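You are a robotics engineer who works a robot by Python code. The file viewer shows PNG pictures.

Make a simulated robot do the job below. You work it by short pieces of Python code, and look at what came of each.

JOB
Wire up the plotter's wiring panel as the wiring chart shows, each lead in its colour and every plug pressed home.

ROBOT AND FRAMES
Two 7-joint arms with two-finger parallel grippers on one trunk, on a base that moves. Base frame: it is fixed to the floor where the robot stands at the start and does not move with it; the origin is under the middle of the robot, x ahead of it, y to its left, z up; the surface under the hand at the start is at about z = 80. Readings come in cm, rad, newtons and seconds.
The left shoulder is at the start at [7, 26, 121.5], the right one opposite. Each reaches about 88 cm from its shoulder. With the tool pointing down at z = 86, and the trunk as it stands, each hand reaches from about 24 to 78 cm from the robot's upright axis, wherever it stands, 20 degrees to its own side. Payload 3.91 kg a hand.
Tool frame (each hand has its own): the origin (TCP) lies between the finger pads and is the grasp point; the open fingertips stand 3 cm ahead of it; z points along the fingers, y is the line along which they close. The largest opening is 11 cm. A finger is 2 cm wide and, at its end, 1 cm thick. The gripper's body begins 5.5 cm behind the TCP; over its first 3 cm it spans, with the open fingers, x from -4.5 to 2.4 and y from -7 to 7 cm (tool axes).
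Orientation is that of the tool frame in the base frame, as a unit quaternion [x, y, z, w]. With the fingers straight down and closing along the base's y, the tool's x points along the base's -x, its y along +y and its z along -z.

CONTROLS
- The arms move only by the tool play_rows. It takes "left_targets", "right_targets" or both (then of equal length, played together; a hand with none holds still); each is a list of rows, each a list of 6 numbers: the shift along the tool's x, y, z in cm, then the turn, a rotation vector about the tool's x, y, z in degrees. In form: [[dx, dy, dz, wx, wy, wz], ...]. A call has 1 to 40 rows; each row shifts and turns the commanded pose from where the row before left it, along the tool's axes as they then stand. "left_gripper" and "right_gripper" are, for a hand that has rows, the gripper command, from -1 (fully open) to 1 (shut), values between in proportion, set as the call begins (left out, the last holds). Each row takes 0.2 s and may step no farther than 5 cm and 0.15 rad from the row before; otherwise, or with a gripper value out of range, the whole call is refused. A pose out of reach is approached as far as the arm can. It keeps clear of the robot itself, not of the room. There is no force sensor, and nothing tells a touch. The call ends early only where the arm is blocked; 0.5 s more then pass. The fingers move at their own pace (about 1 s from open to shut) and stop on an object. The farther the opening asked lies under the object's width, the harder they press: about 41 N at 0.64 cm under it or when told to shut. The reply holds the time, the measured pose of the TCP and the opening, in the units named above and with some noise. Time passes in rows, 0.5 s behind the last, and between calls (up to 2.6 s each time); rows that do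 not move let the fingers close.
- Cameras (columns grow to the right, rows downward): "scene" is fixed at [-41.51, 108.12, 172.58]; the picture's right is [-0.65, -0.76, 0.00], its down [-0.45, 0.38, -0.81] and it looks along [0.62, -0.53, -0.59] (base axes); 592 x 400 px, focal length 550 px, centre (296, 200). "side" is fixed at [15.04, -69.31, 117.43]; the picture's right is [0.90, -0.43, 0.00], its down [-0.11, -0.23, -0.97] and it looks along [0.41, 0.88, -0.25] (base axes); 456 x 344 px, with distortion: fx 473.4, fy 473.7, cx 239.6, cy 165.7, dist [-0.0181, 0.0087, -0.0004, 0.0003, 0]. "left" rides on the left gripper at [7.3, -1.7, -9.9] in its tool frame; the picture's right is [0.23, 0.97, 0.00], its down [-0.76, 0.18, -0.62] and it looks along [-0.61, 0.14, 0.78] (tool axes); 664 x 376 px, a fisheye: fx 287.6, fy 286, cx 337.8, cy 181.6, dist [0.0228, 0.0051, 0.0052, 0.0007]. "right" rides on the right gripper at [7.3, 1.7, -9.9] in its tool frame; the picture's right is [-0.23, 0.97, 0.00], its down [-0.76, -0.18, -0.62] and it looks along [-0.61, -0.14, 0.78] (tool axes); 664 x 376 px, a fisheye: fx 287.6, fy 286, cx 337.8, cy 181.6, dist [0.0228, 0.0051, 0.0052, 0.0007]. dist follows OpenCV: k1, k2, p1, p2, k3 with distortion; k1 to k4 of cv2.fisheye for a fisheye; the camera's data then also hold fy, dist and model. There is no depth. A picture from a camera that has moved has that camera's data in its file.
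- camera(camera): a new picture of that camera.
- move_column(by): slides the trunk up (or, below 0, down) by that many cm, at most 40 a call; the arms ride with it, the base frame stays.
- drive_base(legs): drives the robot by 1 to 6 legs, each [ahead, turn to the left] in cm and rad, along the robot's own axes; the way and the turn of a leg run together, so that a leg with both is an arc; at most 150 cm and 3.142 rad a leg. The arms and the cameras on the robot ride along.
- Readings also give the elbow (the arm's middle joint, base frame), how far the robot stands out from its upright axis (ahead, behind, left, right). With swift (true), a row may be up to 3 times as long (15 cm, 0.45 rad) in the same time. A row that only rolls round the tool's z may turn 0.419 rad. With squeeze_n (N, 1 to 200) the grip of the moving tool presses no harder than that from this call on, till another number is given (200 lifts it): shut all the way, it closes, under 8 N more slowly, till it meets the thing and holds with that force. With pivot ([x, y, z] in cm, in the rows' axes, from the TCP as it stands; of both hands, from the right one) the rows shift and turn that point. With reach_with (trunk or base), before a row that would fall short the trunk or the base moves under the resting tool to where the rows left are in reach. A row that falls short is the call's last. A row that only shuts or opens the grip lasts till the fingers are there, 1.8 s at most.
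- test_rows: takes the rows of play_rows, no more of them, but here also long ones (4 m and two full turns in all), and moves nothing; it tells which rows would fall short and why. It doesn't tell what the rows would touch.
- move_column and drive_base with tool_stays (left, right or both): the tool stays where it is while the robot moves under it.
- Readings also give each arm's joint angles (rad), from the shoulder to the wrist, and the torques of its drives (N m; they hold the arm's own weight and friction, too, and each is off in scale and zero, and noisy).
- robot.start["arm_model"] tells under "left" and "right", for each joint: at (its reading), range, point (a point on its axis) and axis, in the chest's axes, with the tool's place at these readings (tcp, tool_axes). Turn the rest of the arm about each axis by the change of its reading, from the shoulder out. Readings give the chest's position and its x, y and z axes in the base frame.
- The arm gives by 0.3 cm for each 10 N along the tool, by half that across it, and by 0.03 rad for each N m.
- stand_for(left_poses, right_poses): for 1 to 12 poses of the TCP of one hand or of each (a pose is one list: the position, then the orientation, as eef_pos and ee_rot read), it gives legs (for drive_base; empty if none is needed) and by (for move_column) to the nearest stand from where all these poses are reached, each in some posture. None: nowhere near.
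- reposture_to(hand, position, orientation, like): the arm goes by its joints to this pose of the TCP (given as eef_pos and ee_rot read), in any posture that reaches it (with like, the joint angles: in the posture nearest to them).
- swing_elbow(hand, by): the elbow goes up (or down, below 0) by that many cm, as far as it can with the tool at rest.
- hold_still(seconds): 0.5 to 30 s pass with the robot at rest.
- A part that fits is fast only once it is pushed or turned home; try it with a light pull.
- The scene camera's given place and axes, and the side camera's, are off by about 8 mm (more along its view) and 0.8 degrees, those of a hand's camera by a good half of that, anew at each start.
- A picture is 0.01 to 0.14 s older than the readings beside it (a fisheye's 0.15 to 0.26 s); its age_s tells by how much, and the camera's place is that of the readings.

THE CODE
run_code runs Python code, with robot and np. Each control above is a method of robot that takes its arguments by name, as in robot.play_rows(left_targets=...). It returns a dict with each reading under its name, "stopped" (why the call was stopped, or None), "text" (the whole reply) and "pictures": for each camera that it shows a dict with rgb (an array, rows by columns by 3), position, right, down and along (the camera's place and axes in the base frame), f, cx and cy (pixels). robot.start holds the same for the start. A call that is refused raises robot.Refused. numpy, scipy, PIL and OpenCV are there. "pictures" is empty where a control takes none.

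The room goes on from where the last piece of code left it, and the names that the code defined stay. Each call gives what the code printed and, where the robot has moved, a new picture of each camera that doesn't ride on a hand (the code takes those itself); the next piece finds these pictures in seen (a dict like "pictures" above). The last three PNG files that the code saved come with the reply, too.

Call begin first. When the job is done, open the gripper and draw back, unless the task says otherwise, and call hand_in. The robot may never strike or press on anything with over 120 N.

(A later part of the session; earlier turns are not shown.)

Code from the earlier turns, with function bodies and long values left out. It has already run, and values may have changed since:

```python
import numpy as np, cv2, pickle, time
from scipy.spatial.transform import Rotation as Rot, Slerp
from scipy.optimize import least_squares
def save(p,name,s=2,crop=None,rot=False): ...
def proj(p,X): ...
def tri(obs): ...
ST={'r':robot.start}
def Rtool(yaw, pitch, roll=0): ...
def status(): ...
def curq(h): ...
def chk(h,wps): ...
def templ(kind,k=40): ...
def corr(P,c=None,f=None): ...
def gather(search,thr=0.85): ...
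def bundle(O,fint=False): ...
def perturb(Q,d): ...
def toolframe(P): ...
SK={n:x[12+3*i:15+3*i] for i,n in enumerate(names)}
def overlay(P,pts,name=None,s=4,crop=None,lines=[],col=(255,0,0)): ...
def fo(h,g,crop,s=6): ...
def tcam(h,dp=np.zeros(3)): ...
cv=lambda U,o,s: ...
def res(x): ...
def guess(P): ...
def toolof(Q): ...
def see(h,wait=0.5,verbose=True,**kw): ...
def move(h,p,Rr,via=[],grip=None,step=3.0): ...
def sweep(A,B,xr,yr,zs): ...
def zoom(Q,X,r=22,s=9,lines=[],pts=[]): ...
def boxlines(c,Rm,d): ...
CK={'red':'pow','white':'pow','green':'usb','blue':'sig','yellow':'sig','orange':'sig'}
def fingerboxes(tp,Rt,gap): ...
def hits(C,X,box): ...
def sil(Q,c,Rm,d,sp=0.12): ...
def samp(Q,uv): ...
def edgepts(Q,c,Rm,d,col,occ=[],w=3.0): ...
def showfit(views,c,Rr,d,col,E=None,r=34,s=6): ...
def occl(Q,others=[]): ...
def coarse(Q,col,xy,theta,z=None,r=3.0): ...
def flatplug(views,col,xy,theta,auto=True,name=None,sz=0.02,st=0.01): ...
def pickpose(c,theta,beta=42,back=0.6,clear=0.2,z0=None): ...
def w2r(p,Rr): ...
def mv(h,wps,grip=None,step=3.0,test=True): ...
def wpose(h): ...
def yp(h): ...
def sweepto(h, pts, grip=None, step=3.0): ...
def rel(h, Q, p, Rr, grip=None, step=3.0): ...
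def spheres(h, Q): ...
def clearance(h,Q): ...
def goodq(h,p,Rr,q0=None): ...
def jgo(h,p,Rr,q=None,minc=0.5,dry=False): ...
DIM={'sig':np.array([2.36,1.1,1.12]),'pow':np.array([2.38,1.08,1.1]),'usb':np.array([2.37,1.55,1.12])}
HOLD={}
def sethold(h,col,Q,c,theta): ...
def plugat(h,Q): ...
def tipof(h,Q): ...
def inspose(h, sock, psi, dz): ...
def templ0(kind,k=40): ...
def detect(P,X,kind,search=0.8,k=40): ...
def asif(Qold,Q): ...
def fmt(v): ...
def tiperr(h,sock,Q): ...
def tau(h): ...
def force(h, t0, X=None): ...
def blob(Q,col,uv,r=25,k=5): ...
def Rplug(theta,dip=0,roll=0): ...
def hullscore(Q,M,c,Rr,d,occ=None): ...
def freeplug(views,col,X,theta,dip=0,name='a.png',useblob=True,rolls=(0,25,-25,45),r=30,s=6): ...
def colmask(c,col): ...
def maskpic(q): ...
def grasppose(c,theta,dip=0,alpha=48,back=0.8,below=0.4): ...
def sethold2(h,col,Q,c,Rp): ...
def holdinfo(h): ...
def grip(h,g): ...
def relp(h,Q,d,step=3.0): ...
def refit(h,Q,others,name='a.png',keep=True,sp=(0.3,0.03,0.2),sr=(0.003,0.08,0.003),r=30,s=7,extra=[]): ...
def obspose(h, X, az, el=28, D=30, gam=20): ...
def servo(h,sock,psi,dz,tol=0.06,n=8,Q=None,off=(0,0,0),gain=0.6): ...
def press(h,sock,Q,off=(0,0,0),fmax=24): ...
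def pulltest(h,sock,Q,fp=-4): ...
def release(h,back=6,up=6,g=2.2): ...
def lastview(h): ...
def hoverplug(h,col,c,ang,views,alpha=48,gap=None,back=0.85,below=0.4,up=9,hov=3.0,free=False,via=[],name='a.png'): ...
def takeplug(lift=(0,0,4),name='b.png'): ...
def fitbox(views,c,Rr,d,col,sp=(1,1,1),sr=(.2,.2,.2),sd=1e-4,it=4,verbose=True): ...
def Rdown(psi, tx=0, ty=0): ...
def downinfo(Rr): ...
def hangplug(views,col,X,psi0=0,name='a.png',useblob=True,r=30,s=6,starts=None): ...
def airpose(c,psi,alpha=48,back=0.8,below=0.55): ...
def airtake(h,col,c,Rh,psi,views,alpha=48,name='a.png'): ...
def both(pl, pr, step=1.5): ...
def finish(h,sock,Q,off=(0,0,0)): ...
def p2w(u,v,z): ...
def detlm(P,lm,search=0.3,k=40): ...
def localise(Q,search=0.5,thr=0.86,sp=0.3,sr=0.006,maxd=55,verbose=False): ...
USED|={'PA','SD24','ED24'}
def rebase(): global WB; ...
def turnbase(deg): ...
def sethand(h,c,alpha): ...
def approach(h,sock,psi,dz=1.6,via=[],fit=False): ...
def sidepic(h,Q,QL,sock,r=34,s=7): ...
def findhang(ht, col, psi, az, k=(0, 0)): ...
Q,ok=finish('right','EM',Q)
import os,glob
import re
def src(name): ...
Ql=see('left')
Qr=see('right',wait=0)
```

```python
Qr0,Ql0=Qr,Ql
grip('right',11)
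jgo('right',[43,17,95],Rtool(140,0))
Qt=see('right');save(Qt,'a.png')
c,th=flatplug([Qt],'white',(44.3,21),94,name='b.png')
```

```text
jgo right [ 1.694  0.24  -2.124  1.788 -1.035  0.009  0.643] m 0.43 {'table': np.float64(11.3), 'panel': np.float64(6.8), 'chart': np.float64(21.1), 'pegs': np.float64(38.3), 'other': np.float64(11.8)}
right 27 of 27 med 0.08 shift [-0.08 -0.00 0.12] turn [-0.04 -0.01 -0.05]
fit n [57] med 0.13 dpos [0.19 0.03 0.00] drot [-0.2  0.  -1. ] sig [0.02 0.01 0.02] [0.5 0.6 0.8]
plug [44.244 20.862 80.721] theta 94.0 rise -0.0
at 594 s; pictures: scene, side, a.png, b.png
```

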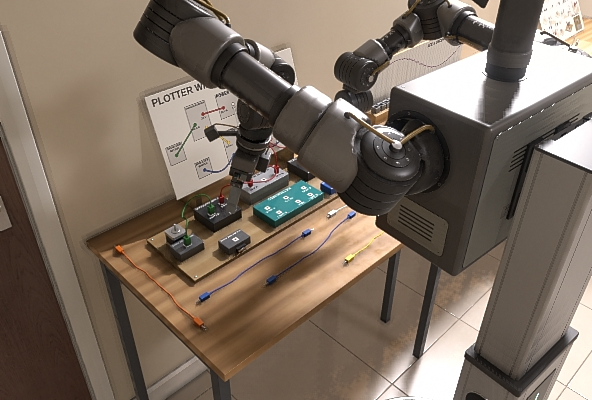

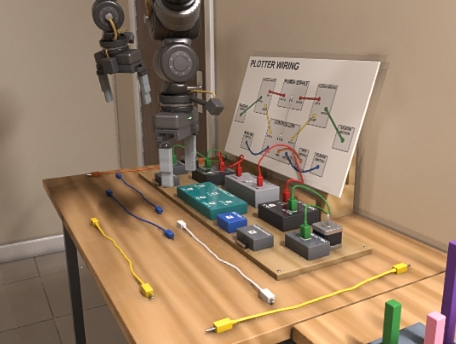

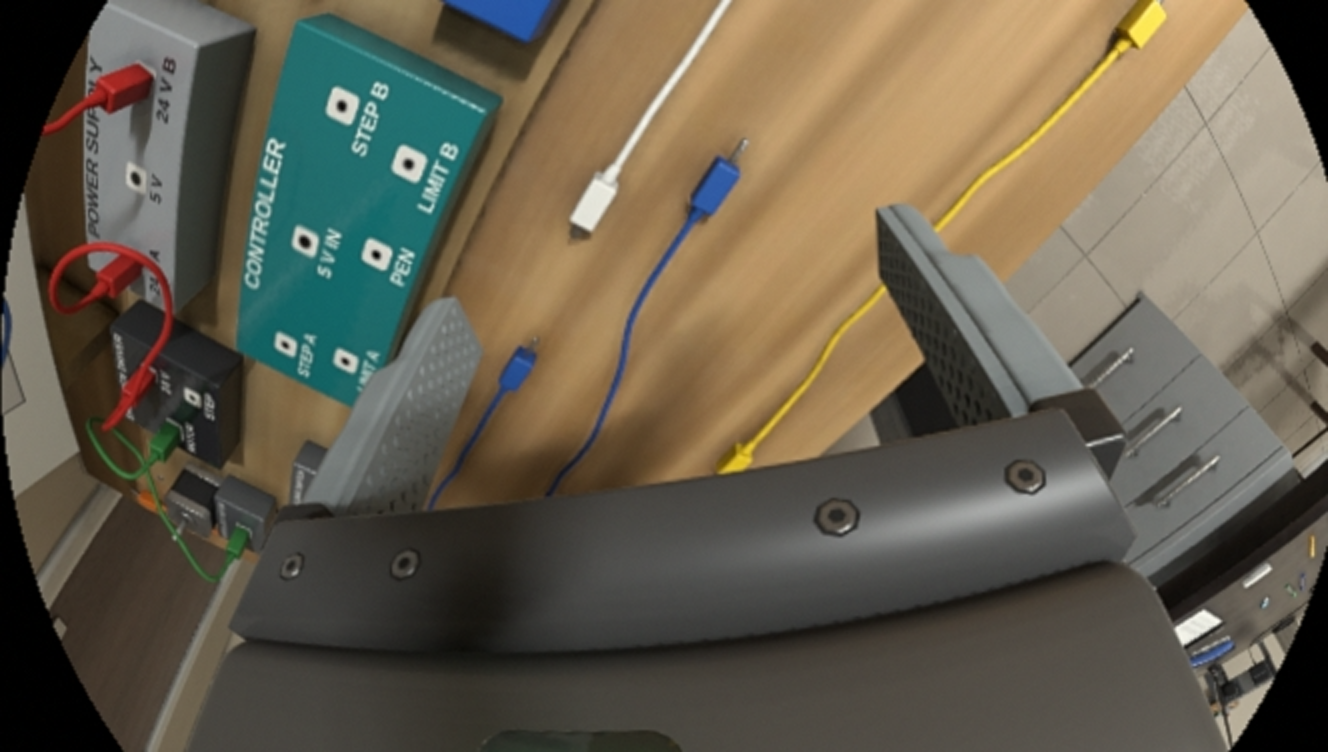

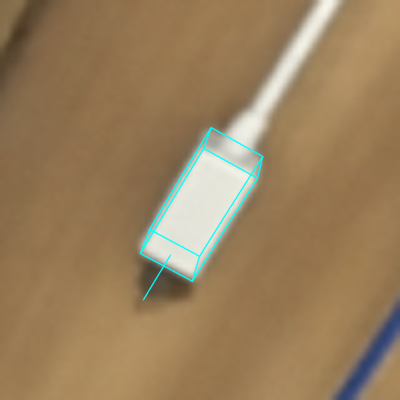

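```python
Q=hoverplug('right','white',c,(th,0,0),[Qt]);save(Q,'b.png')
```

```text
jgo right [ 1.269  0.643 -1.73   1.682 -0.672  0.176  0.913] m 0.79 {'table': np.float64(8.9), 'panel': np.float64(4.2), 'chart': np.float64(20.5), 'pegs': np.float64(28.7), 'other': np.float64(22.2)}
right 4 of 4 med 0.05 shift [-0.01 -0.01 0.06] turn [-0.11 -0.09 -0.03]
fit n [57, 57] med 0.22 dpos [-0.02 -0.02 0.02] drot [-0.1 -0.2 -0.2] sig [0.02 0.01 0.01] [0.5 0.5 0.5]
plug [44.27 20.84 80.74] [93.9 -0.2 -0.1]
at 598 s; pictures: scene, side, a.png, b.png
```

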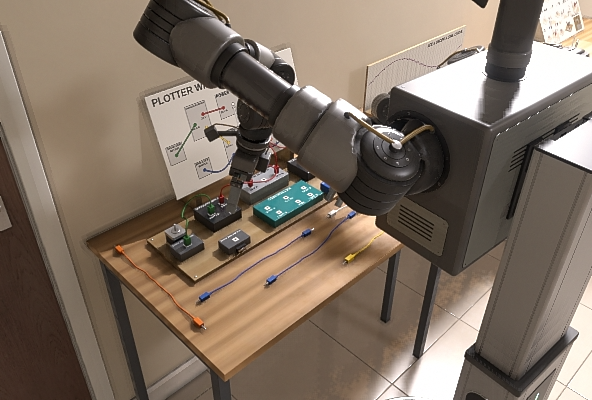

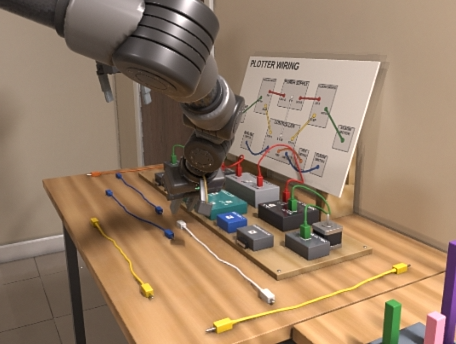

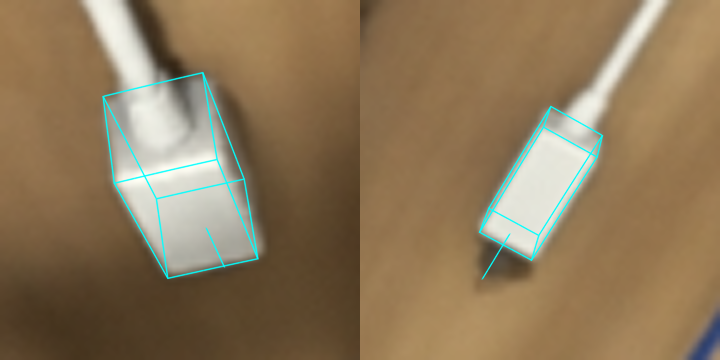

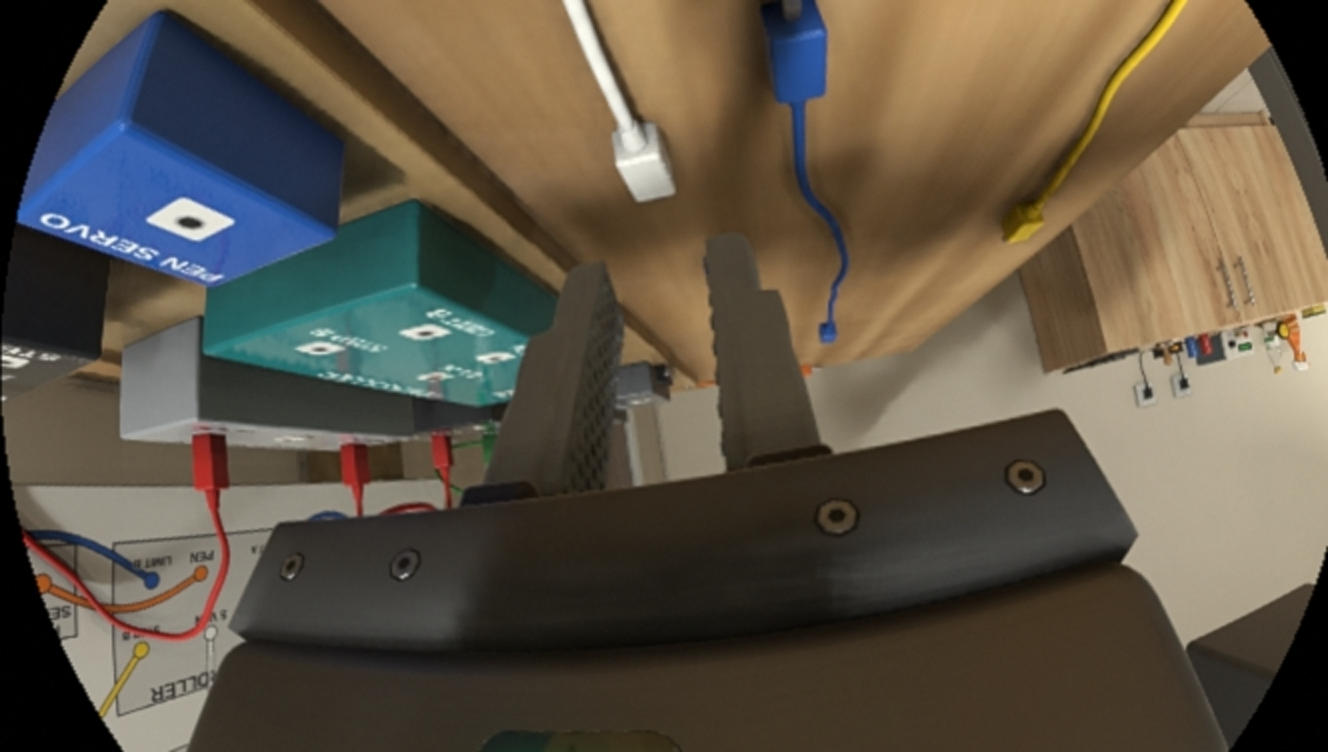

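```python
Qu=takeplug()
```

```text
at grasp [0.06 0.04 0.22]
at grasp [0.03 -0.00 0.03]
gap 1.08
hold [0.11 -0.01 3.22] alpha 48.0 back 0.85 below 0.38, finger to face 0.56
gap 1.08
at 604 s; pictures: scene, side, b.png
```

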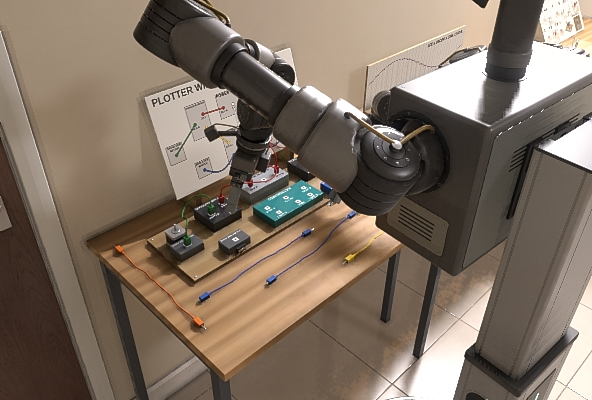

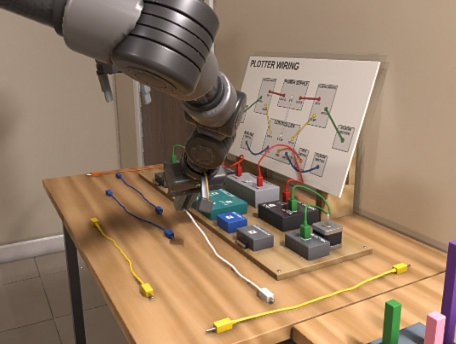

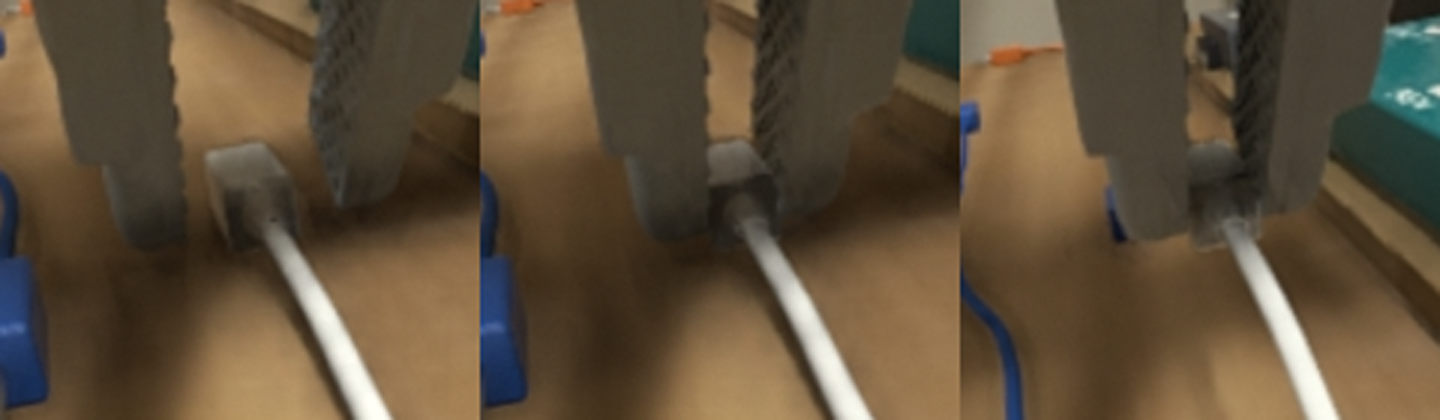

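```python
print(yp('right'))
sweepto('right',[([44.0,14,95],96,36),([44.0,8,104],110,25),([44.0,4,114],135,5),([44.5,8,122],160,-12),([46,20,123],183,-25)],step=1.7)
QH=see('right',wait=2);save(QH,'a.png');status()
```

```text
(array([44.447, 18.517, 87.02 ]), np.float64(94.07523223565214), np.float64(42.10456609934635))
right 24 of 25 med 0.08 shift [0.04 -0.02 0.05] turn [-0.07 -0.05 -0.06]
left [ 41.06  52.69 106.02] z [ 0.2    0.166 -0.966] x [0.749 0.609 0.26 ] gap 10.99 q [2.042, 0.379, -2.236, 2.199, -1.134, -0.086, 0.817] elb [34.57, 67.28, 145.32]
right [ 45.77  20.08 123.01] z [ 0.427  0.021 -0.904] x [0.903 0.04  0.428] gap 1.08 q [2.304, 0.232, -1.957, 2.03, -1.145, 0.113, 0.159] elb [30.09, -2.68, 154.98]
t 613.6 chest [-5.54, 29.55, 130.53] base [-5.4, 29.3, 0.001]
at 614 s; pictures: scene, side, a.png
```

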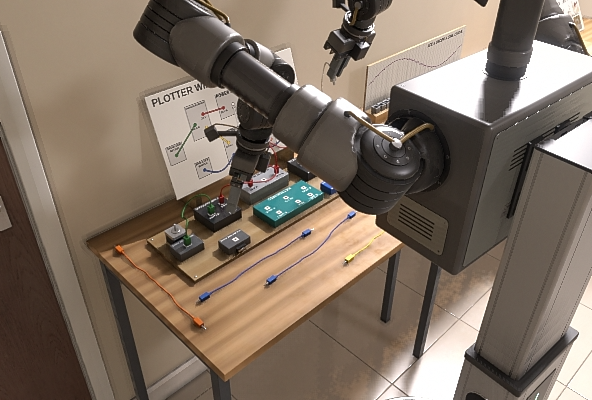

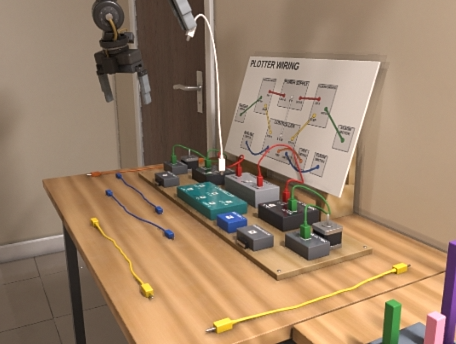

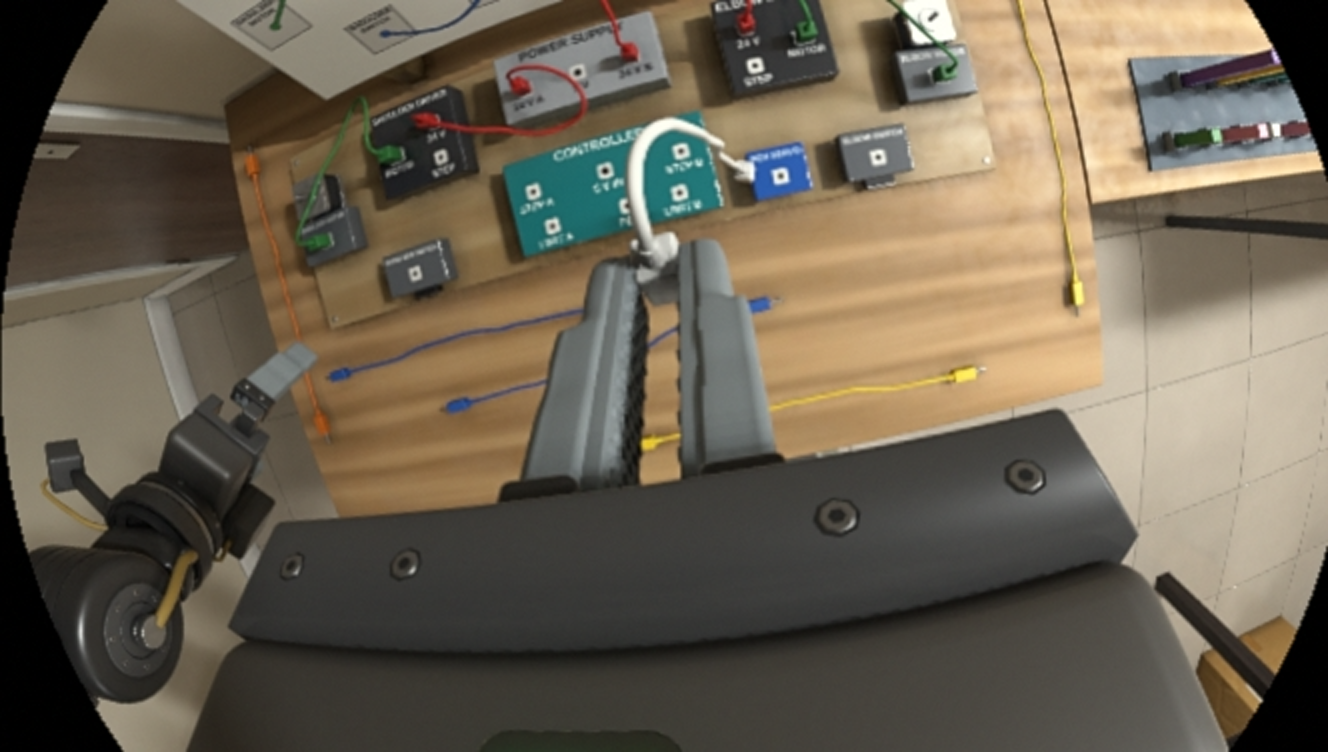

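```python
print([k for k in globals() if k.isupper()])
sweepto('right',[([47,26,123],184,-25)],step=1.2)
QH=see('right',wait=3);save(QH,'b.png')
c,Rr=plugat('right',QH);print(c)
X=c+[5.3,-1.5,-26.2]
jgo('left',*obspose('left',X,-75,el=15,D=28,gam=22))
Q1=see('left',wait=1);save(Q1,'a.png',rot=True);print(proj(Q1,X),proj(QH,X))
```

```text
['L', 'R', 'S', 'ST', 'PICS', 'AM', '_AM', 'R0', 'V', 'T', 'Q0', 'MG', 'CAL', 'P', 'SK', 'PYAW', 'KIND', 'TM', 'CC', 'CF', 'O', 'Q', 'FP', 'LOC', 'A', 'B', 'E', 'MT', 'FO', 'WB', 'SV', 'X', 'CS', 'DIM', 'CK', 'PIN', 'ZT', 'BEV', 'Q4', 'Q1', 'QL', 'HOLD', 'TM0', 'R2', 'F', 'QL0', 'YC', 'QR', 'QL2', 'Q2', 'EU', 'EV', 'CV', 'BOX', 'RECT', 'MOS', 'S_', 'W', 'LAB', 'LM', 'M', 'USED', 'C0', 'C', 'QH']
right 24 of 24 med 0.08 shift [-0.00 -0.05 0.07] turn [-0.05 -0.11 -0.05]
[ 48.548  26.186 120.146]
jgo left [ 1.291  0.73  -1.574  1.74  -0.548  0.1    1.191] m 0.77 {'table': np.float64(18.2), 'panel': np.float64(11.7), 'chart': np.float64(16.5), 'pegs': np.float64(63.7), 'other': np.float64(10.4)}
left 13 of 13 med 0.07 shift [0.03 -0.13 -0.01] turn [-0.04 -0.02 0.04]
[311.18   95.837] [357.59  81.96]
at 624 s; pictures: scene, side, b.png, a.png
```

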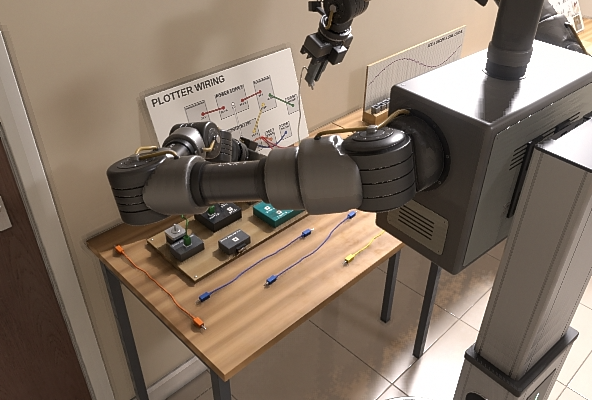

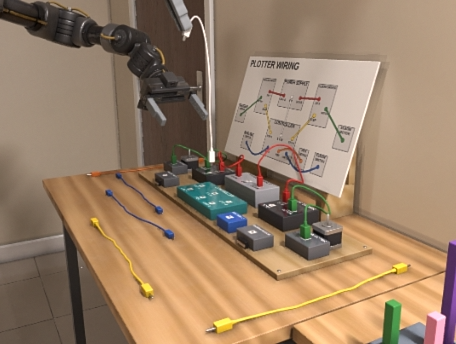

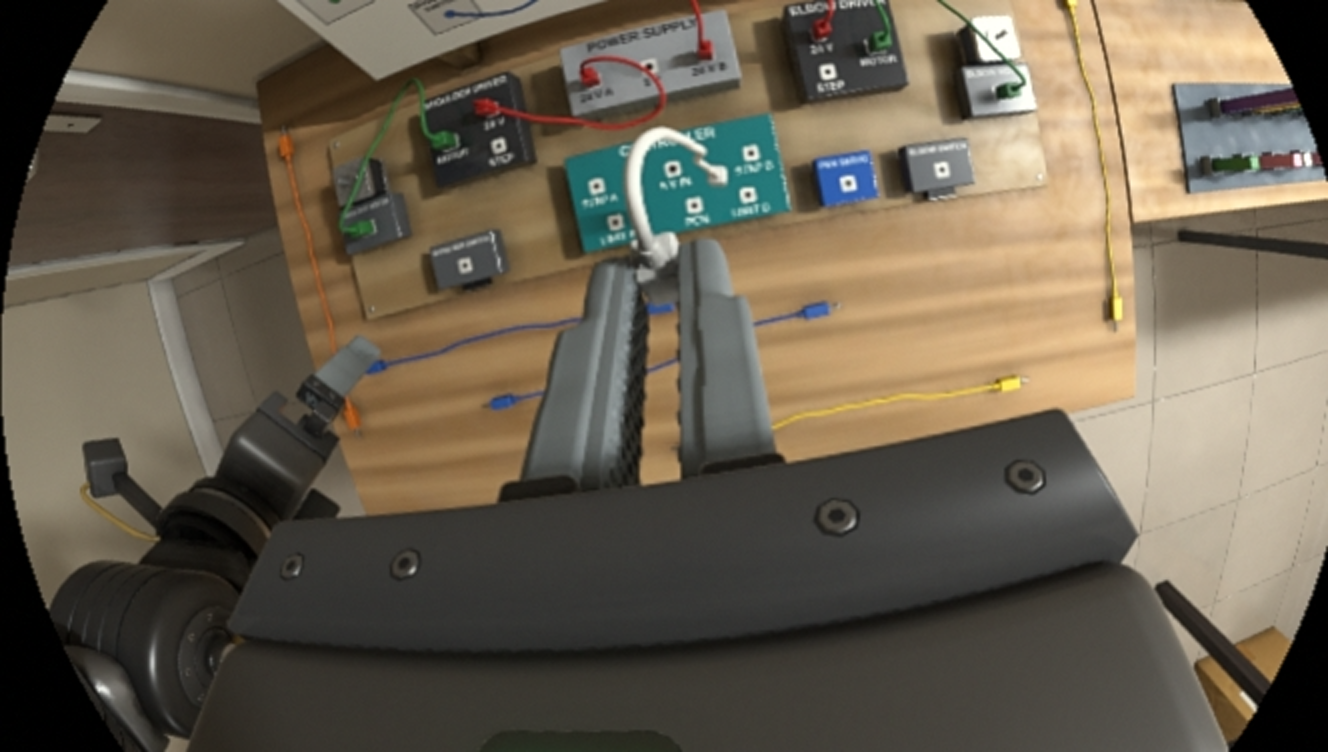

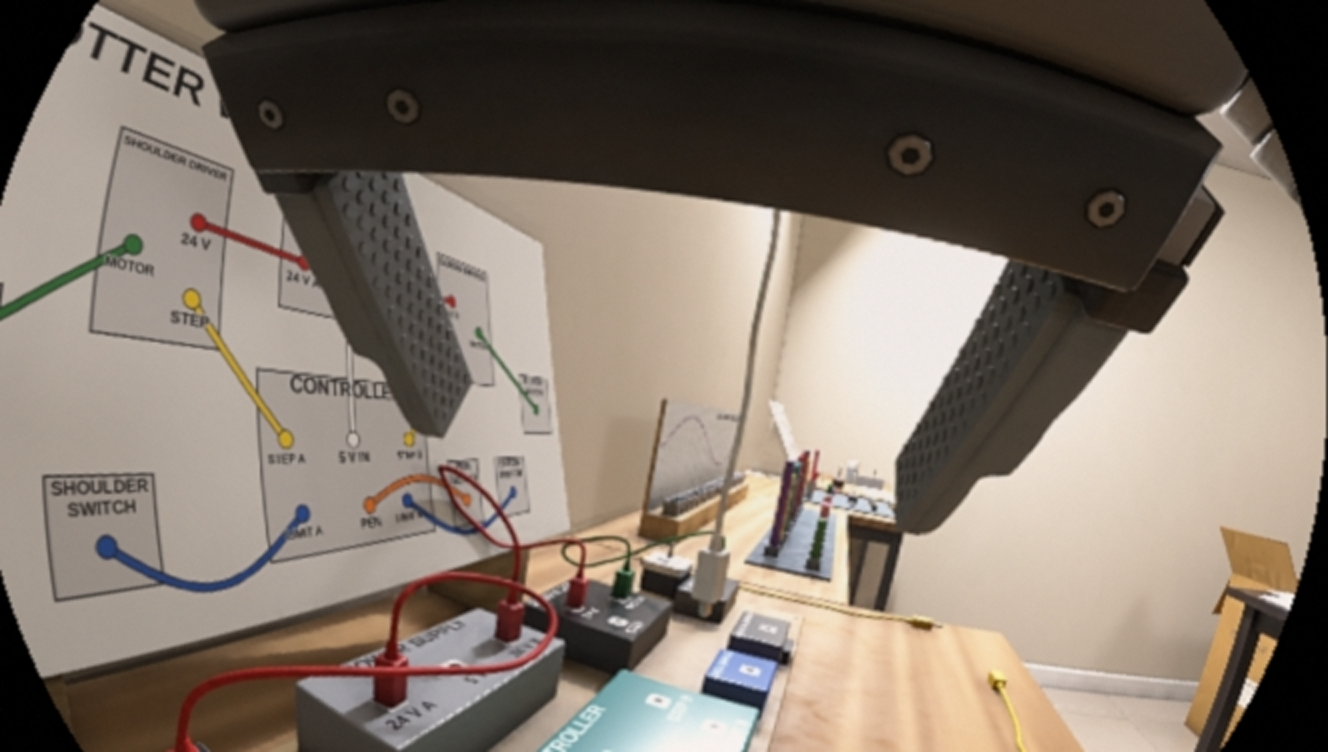

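```python
X,e=tri([(Q1,np.array([308.3,86.8])),(QH,np.array([358.3,87.3]))]);print(X,e)
def prehang(ht,X,psi,g=3.2):
    grip(ht,g);dd=np.array([np.cos(np.radians(psi)),np.sin(np.radians(psi)),0])
    jgo(ht,X-8*dd+[0,0,2.5],Rtool(180+psi,-48),minc=0)
    return see(ht,wait=1.5)
Q2=prehang('left',X,0);save(Q2,'b.png')
c,Rh=hangplug([Q2],'white',X,0,useblob=False)
save(np.hstack([zoom(Q2,X,30,7,[]),zoom(Q1,c,30,7,boxlines(c,Rh.as_matrix(),DIM['pow']))]),'c.png',1)
```

```text
[53.257 24.722 93.152] [array([-1.2, -0.3]), array([-0.3, -0.8])]
jgo left [ 1.588 -0.384 -2.211  1.658 -1.393 -0.764  0.653] m 0.02 {'table': np.float64(7.3), 'panel': np.float64(2.8), 'chart': np.float64(16.5), 'pegs': np.float64(47.3), 'other': np.float64(0.9)}
left 28 of 29 med 0.10 shift [0.10 -0.07 0.15] turn [0.09 -0.04 -0.06]
fit n [26] med 0.22 dpos [-0.01 0.22 -0.16] drot [-21.1  18.4  25.4] sig [0.07 0.07 0.22] [3.2 3.  1.2]
plug [54.57 24.53 94.53] psi,lean [  3.5   3.3 -18.2] coarse [-14. -25. -40.]
at 630 s; pictures: scene, side, b.png, a.png, c.png
```

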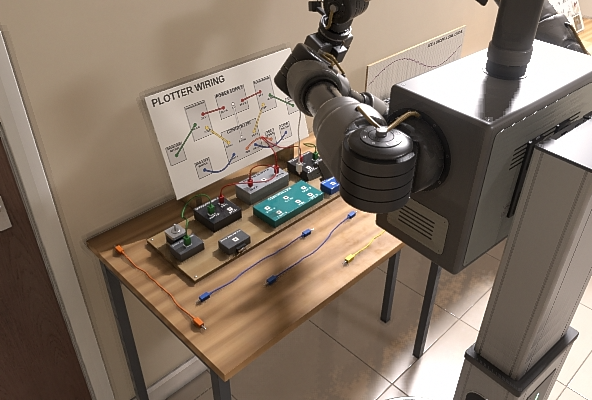

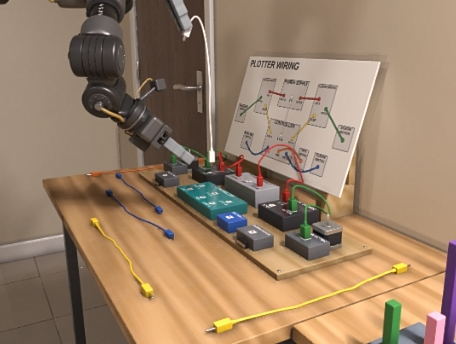

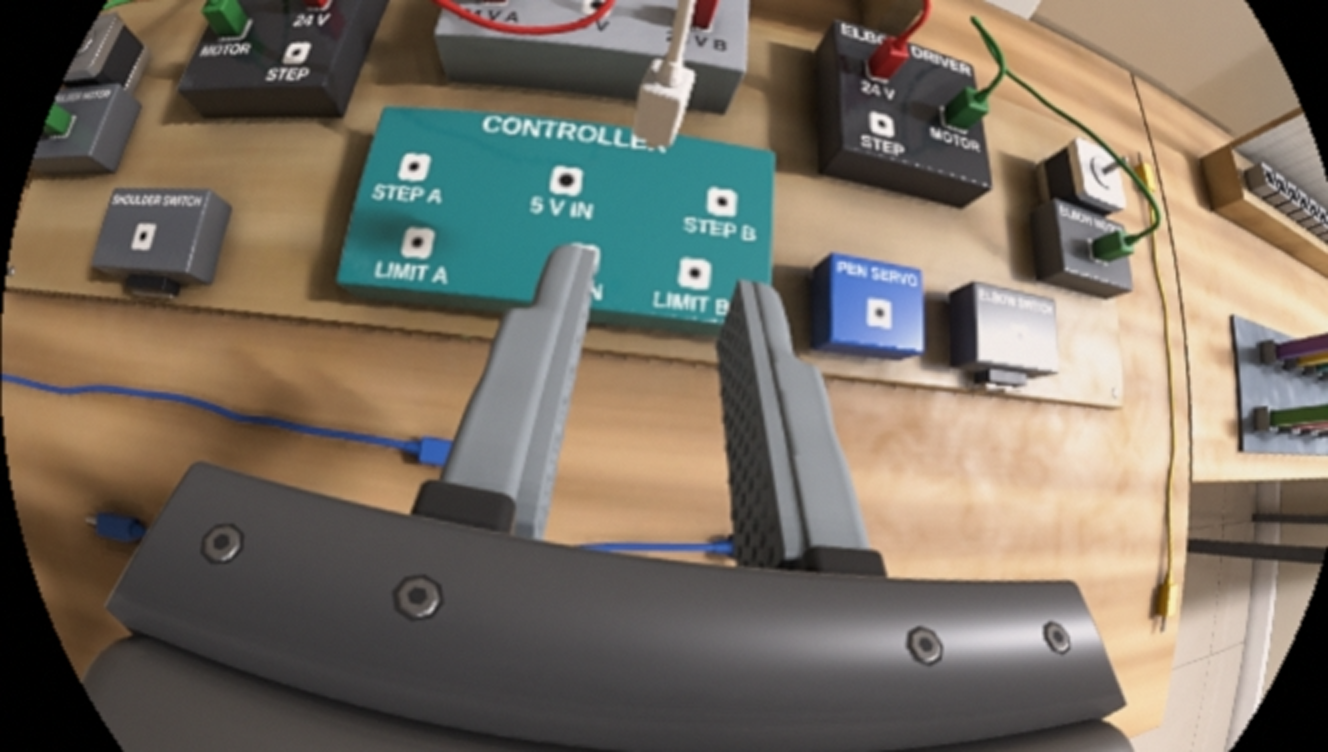

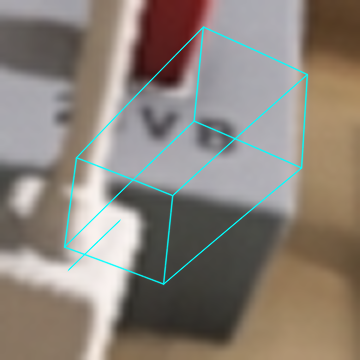

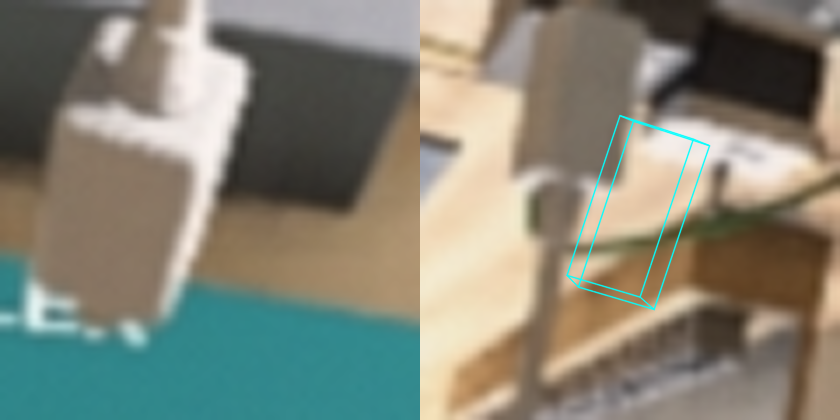

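```python
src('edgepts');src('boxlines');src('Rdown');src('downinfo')
def crop(Q,uv,r=24,s=14,L=[]):
    u=np.round(uv).astype(int);x0,y0=u[0]-r,u[1]-r
    im=cv2.resize(np.ascontiguousarray(np.pad(Q['rgb'],((60,60),(60,60),(0,0)))[y0+60:y0+2*r+60,x0+60:x0+2*r+60]),None,fx=s,fy=s,interpolation=cv2.INTER_CUBIC)
    for a,b in L:
        pa,pb=[(proj(Q,np.array(p))-[x0,y0]+0.5)*s-0.5 for p in(a,b)]
        cv2.line(im,tuple(np.round(pa*16).astype(int)),tuple(np.round(pb*16).astype(int)),(0,255,255),1,cv2.LINE_AA,4)
    return im,(lambda x,y:(np.array([x,y])+0.5)/s-0.5+[x0,y0])
i1,f1=crop(Q2,proj(Q2,X),26,13);i2,f2=crop(Q1,proj(Q1,X),26,13)
save(np.hstack([i1,i2]),'a.png',1)
```

```text
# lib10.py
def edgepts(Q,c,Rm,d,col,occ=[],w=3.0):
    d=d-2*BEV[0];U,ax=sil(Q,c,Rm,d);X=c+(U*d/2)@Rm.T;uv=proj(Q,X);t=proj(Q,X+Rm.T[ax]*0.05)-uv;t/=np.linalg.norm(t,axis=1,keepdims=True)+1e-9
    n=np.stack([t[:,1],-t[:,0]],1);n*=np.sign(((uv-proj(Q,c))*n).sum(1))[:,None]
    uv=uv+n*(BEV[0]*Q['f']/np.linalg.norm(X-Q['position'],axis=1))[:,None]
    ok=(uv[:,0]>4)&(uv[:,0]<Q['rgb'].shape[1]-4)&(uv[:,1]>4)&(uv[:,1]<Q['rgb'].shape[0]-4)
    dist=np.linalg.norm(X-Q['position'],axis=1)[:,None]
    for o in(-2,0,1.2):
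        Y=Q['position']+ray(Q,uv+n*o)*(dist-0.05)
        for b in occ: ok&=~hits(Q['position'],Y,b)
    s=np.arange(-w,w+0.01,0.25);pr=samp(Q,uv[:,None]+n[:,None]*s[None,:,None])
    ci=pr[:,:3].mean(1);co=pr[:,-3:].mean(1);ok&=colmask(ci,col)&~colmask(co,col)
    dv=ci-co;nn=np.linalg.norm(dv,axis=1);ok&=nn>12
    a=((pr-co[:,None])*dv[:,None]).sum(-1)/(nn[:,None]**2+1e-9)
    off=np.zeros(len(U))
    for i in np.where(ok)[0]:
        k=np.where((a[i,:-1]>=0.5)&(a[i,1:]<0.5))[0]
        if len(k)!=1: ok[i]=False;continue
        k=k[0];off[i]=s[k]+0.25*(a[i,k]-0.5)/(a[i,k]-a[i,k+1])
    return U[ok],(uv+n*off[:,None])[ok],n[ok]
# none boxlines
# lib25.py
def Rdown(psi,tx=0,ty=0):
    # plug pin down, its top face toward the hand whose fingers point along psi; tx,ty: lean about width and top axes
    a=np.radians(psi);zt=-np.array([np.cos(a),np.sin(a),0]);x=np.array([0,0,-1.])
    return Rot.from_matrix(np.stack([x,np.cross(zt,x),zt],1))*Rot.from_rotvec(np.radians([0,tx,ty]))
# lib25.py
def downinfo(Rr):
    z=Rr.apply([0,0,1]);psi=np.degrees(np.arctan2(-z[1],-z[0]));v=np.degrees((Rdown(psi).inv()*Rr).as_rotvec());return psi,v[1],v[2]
at 630 s; pictures: a.png
```

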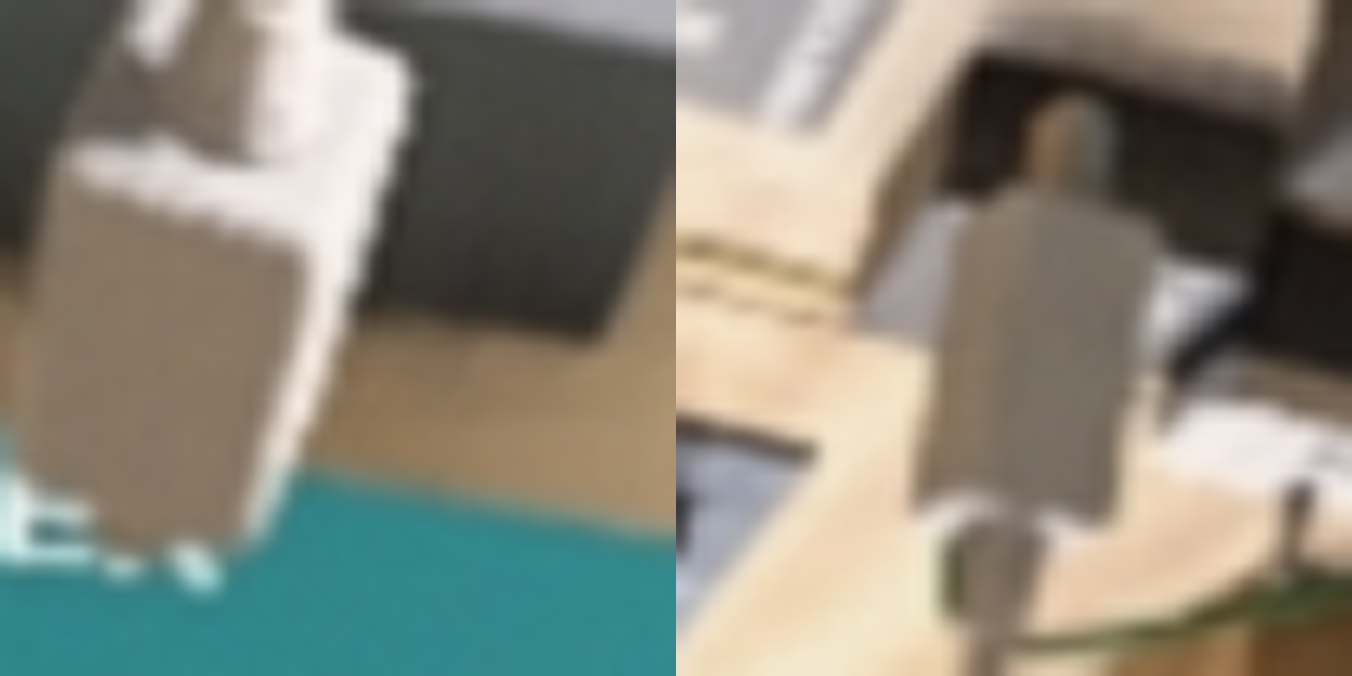

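```python
t=open('lib10.py').read()
m=list(re.finditer(r'^def edgepts\(.*\n(?:[ \t]+.*\n|\n)*',t+'\n',flags=re.M))[-1].group(0)
m=m.replace("ok&=colmask(ci,col)&~colmask(co,col)","ok&=(np.linalg.norm(ci-co,axis=1)>25) if (col=='white' and ST.get('any')) else colmask(ci,col)&~colmask(co,col)").replace("    d=d-2*BEV[0];","    if col=='white' and ST.get('any'): w=min(w,2.75)\n    d=d-2*BEV[0];")
exec(m);open('lib30.py','w').write(m)
def cornerfit(obs,c,Rr,d,sp=(1,1,1),sr=(.5,.1,.1)):
    un=lambda x:(c+Rr.apply(x[:3]),Rr*Rot.from_rotvec(x[3:]))
    def f(x):
        c2,R2=un(x);return np.r_[np.concatenate([proj(Q,c2+R2.apply(np.array(s)*d/2))-uv for Q,s,uv in obs])/0.6,x[:3]/sp,x[3:]/sr]
    s=least_squares(f,np.zeros(6));print('res',np.round(s.fun[:-6]*0.6,1));return un(s.x)
obs=[(Q2,(-1,-1,1),f1(62,165)),(Q2,(-1,1,1),f1(318,245)),(Q2,(1,1,1),f1(235,565)),(Q2,(1,-1,1),f1(12,490)),(Q2,(-1,1,-1),f1(420,58)),(Q1,(0,0,0),f2(360,370))]
c,Rh=cornerfit(obs,X,Rdown(0),DIM['pow']);print(c,downinfo(Rh))
ST['any']=True
V=[(Q2,occl(Q2)),(Q1,occl(Q1))]
c,Rh,d,E=fitbox(V,c,Rh,DIM['pow'],'white',sp=(.2,.2,.2),sr=(.2,.1,.1),it=4);print(c,downinfo(Rh))
save(showfit(V,c,Rh,d,'white',r=30,s=8),'a.png',1)
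```

```text
res [ 0.2 -0.5  0.3  0.3  0.2  0.1  0.1 -0.3 -0.9  0.4 -0.2 -0. ]
[53.201 25.428 93.489] (np.float64(-10.923149125246864), np.float64(-2.0686102094079097), np.float64(2.020779466533027))
fit n [53, 57] med 0.36 dpos [0.04 -0.01 0.02] drot [ 8.6 -0.5  0.7] sig [0.02 0.01 0.01] [1.6 1.2 0.7]
[53.179 25.439 93.448] (np.float64(-19.55126295908226), np.float64(-2.2077350870523125), np.float64(3.022499121658869))
at 630 s; pictures: a.png
```

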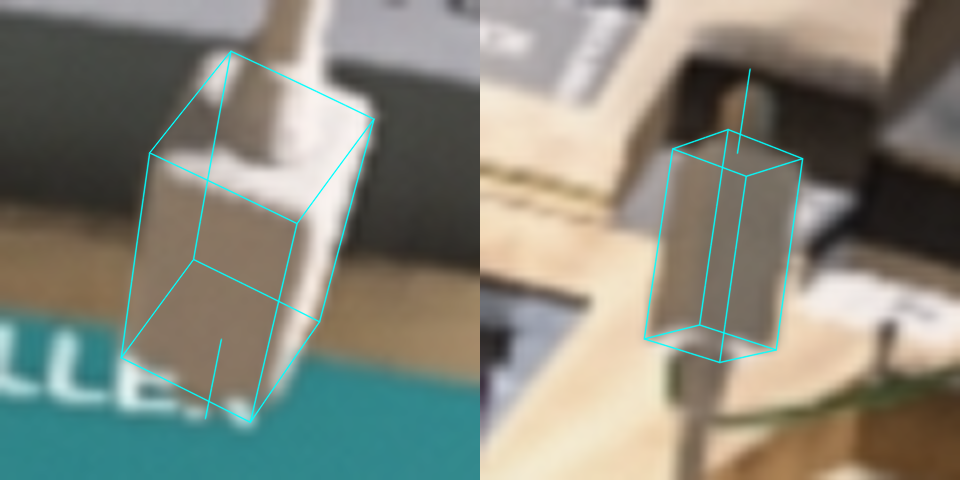

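```python
def airnear(h,col,c,Rh,psi,alpha=48,name='a.png'):
    pp,Rp=airpose(c,psi,alpha);d=np.array([np.cos(np.radians(psi)),np.sin(np.radians(psi)),0])
    mv(h,[(pp-2.5*d,Rp)],step=1.5);Q=see(h,wait=1.5);V=[(Q,occl(Q))]
    c,Rh,dd,E=fitbox(V,c,Rh,DIM[CK[col]],col,sp=(.06,.3,.3),sr=(.1,.03,.03),it=4);print('plug',fmt(c),np.round(downinfo(Rh),1))
    save(np.hstack([zoom(Q,c,35,7,[]),showfit(V,c,Rh,dd,col,r=35,s=7)]),name,1);return Q,c,Rh
def airgrab(h,col,Q,c,Rh,psi,alpha=48,name='a.png'):
    pp,Rp=airpose(c,psi,alpha);rel(h,Q,pp,Rp,step=0.7);Q0=see(h,verbose=False);print('at grasp',fmt(toolof(Q0)[0]-pp))
    g=grip(h,0);print('gap',g);Qg=see(h,verbose=False)
    sethold2(h,col,Qg,c,Rh);HOLD[h]['Qu']=Qg;HOLD[h]['open']=2.2
    save(np.hstack([cv2.resize(np.ascontiguousarray(q['rgb'][85:190,280:385]),None,fx=5,fy=5,interpolation=cv2.INTER_CUBIC) for q in(Q0,Qg)]),name,1);return Qg
Q,c,Rh=airnear('left','white',c,Rh,-14)
```

```text
left 33 of 33 med 0.09 shift [0.03 -0.07 0.11] turn [0.06 0.00 -0.07]
fit n [60] med 0.33 dpos [-0.05 -0.17 0.06] drot [-12.7  -1.9  -3.4] sig [0.06 0.01 0.03] [1.2 0.9 0.5]
plug [53.18 25.62 93.49] [-6.9 -4.3 -1.1]
at 632 s; pictures: scene, side, a.png
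```

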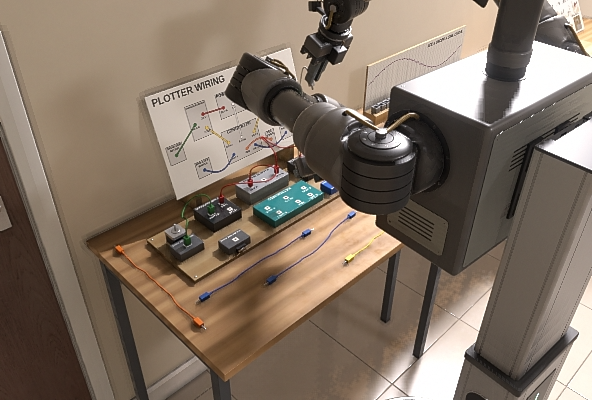

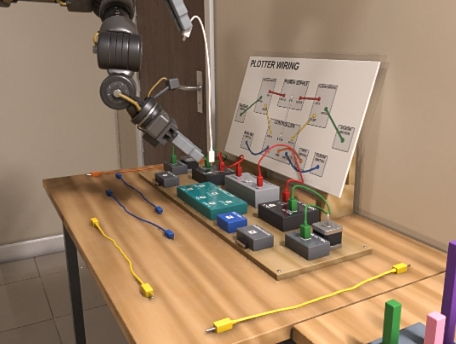

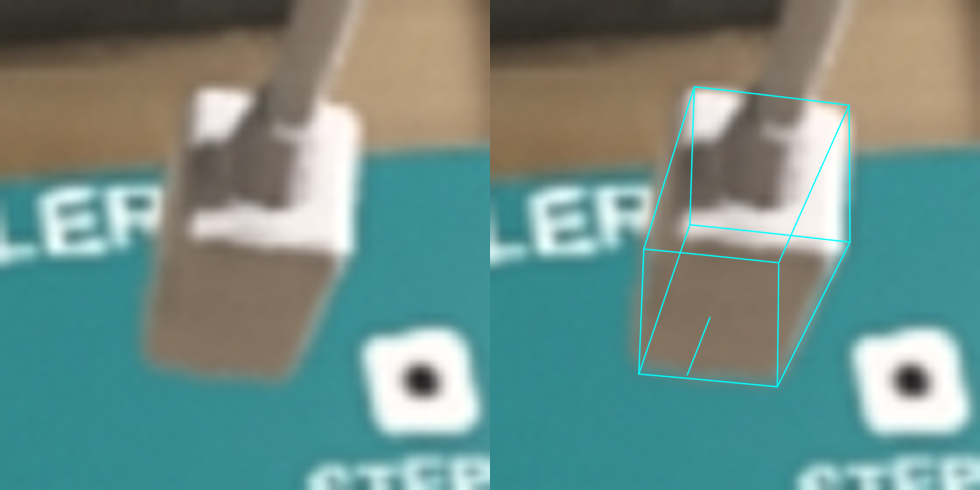

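```python
Qg=airgrab('left','white',Q,c,Rh,-12);status()
# where the red loop runs
save(np.hstack([crop(QH,proj(QH,SK['P5']+[-2,3,3]),55,6)[0],crop(Q1,proj(Q1,SK['P5']+[-2,3,3]),110,3)[0] if False else crop(Qr0,proj(Qr0,SK['P5']+[-6,3,3]),55,6)[0]]),'b.png',1)
```

```text
at grasp [0.01 -0.10 -0.03]
gap 1.04
hold [0.07 0.00 2.98] alpha 52.2 back 0.77 below 0.53, finger to face 0.39
left [51.02 25.81 95.36] z [ 0.726 -0.15  -0.671] x [ 0.658 -0.136  0.741] gap 1.04 q [1.567, -0.12, -2.147, 1.651, -0.981, -0.88, -0.024] elb [38.88, 48.72, 128.7]
right [ 47.14  25.98 122.99] z [ 0.421  0.029 -0.907] x [0.904 0.067 0.422] gap 1.08 q [2.285, 0.086, -1.943, 1.869, -1.131, 0.161, 0.131] elb [30.86, 3.02, 154.44]
t 635.1 chest [-5.45, 29.64, 130.47] base [-5.4, 29.3, 0.001]
at 635 s; pictures: scene, side, a.png, b.png
```

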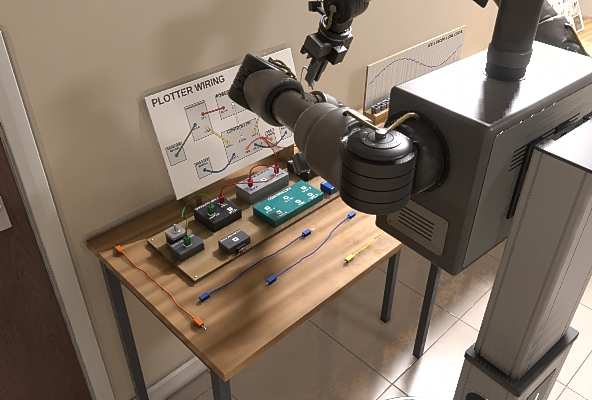

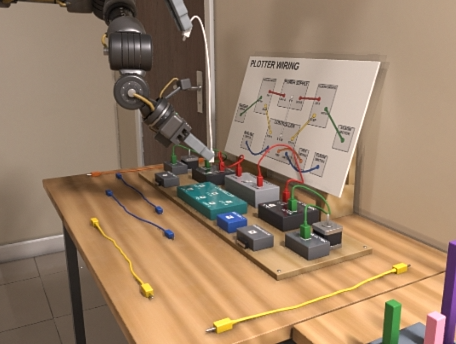

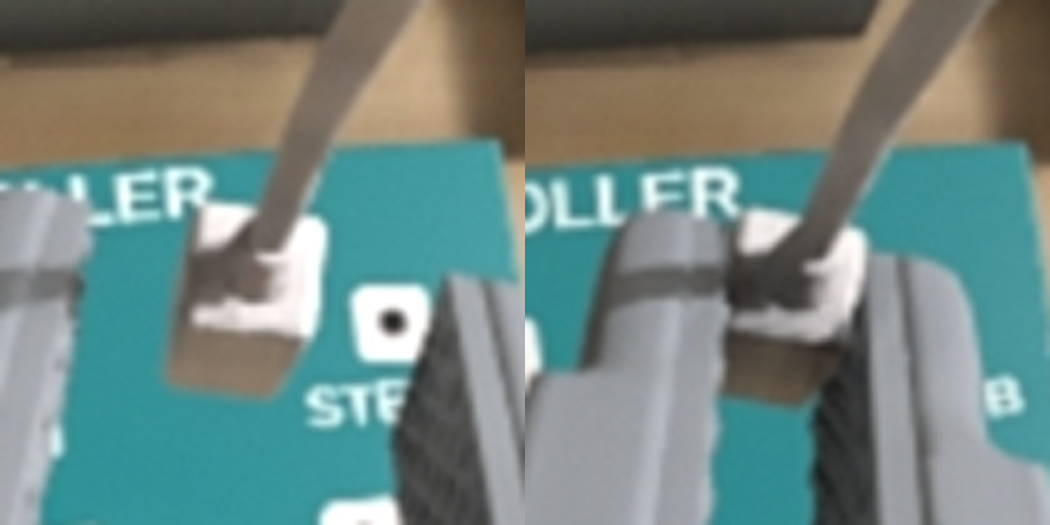

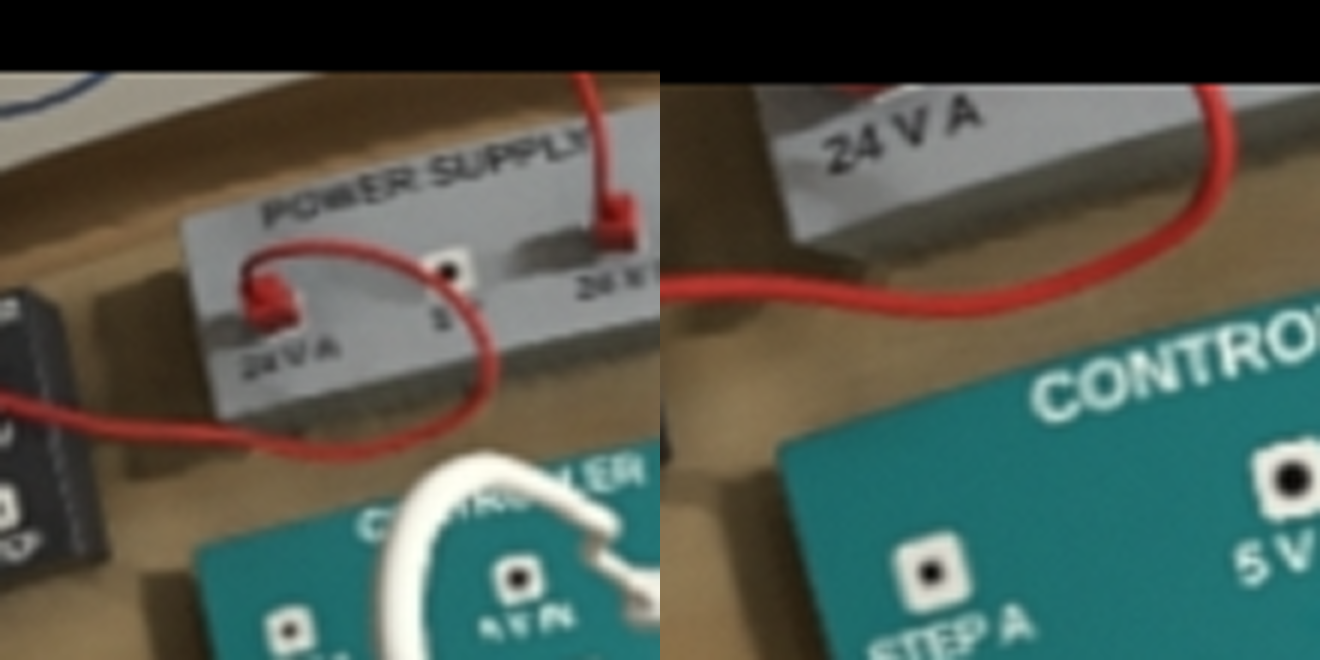

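```python
def carve(views,col,xr,yr,zr,st=0.2,need=None):
    G=np.stack(np.meshgrid(*[np.arange(a,b,st) for a,b in(xr,yr,zr)],indexing='ij'),-1).reshape(-1,3);S=np.zeros(len(G))
    for Q in views:
        M=cv2.dilate(colmask(Q['rgb'],col).astype(np.uint8),np.ones((2,2),np.uint8));uv=np.round(proj(Q,G)).astype(int)
        ok=(uv[:,0]>=0)&(uv[:,0]<664)&(uv[:,1]>=0)&(uv[:,1]<376);S[ok]+=M[uv[ok,1],uv[ok,0]]
    return G[S>=(need or len(views))]
Pr=carve([QH,Q1,Qt,Ql0],'red',(54,70),(25,46),(86,97))
print(len(Pr))
from scipy.cluster.vq import kmeans2
cc,_=kmeans2(Pr,24,minit='++',seed=0);print(cc[np.argsort(cc[:,1])].round(1))
```

```text
2679
[[64.4 25.  86.3]
 [64.2 25.  87.4]
 [59.7 28.3 90.3]
 [61.9 28.7 91.3]
 [58.7 29.8 89.6]
 [63.4 30.7 91.4]
 [57.9 31.6 91.7]
 [58.4 31.7 89.6]
 [63.9 32.5 91.2]
 [65.1 33.1 87.1]
 [63.7 33.8 87.3]
 [59.  33.9 89.5]
 [64.5 33.9 86.4]
 [63.9 34.  90. ]
 [63.8 34.3 88.1]
 [63.6 34.5 86.3]
 [63.9 34.6 87.2]
 [59.7 36.  89.8]
 [60.1 37.9 90.6]
 [61.  39.7 90.4]
 [61.9 41.3 90.4]
 [62.8 43.1 89.9]
 [63.7 44.2 87.1]
 [63.2 44.3 88.3]]
at 635 s; pictures: none, as the robot has not moved
```

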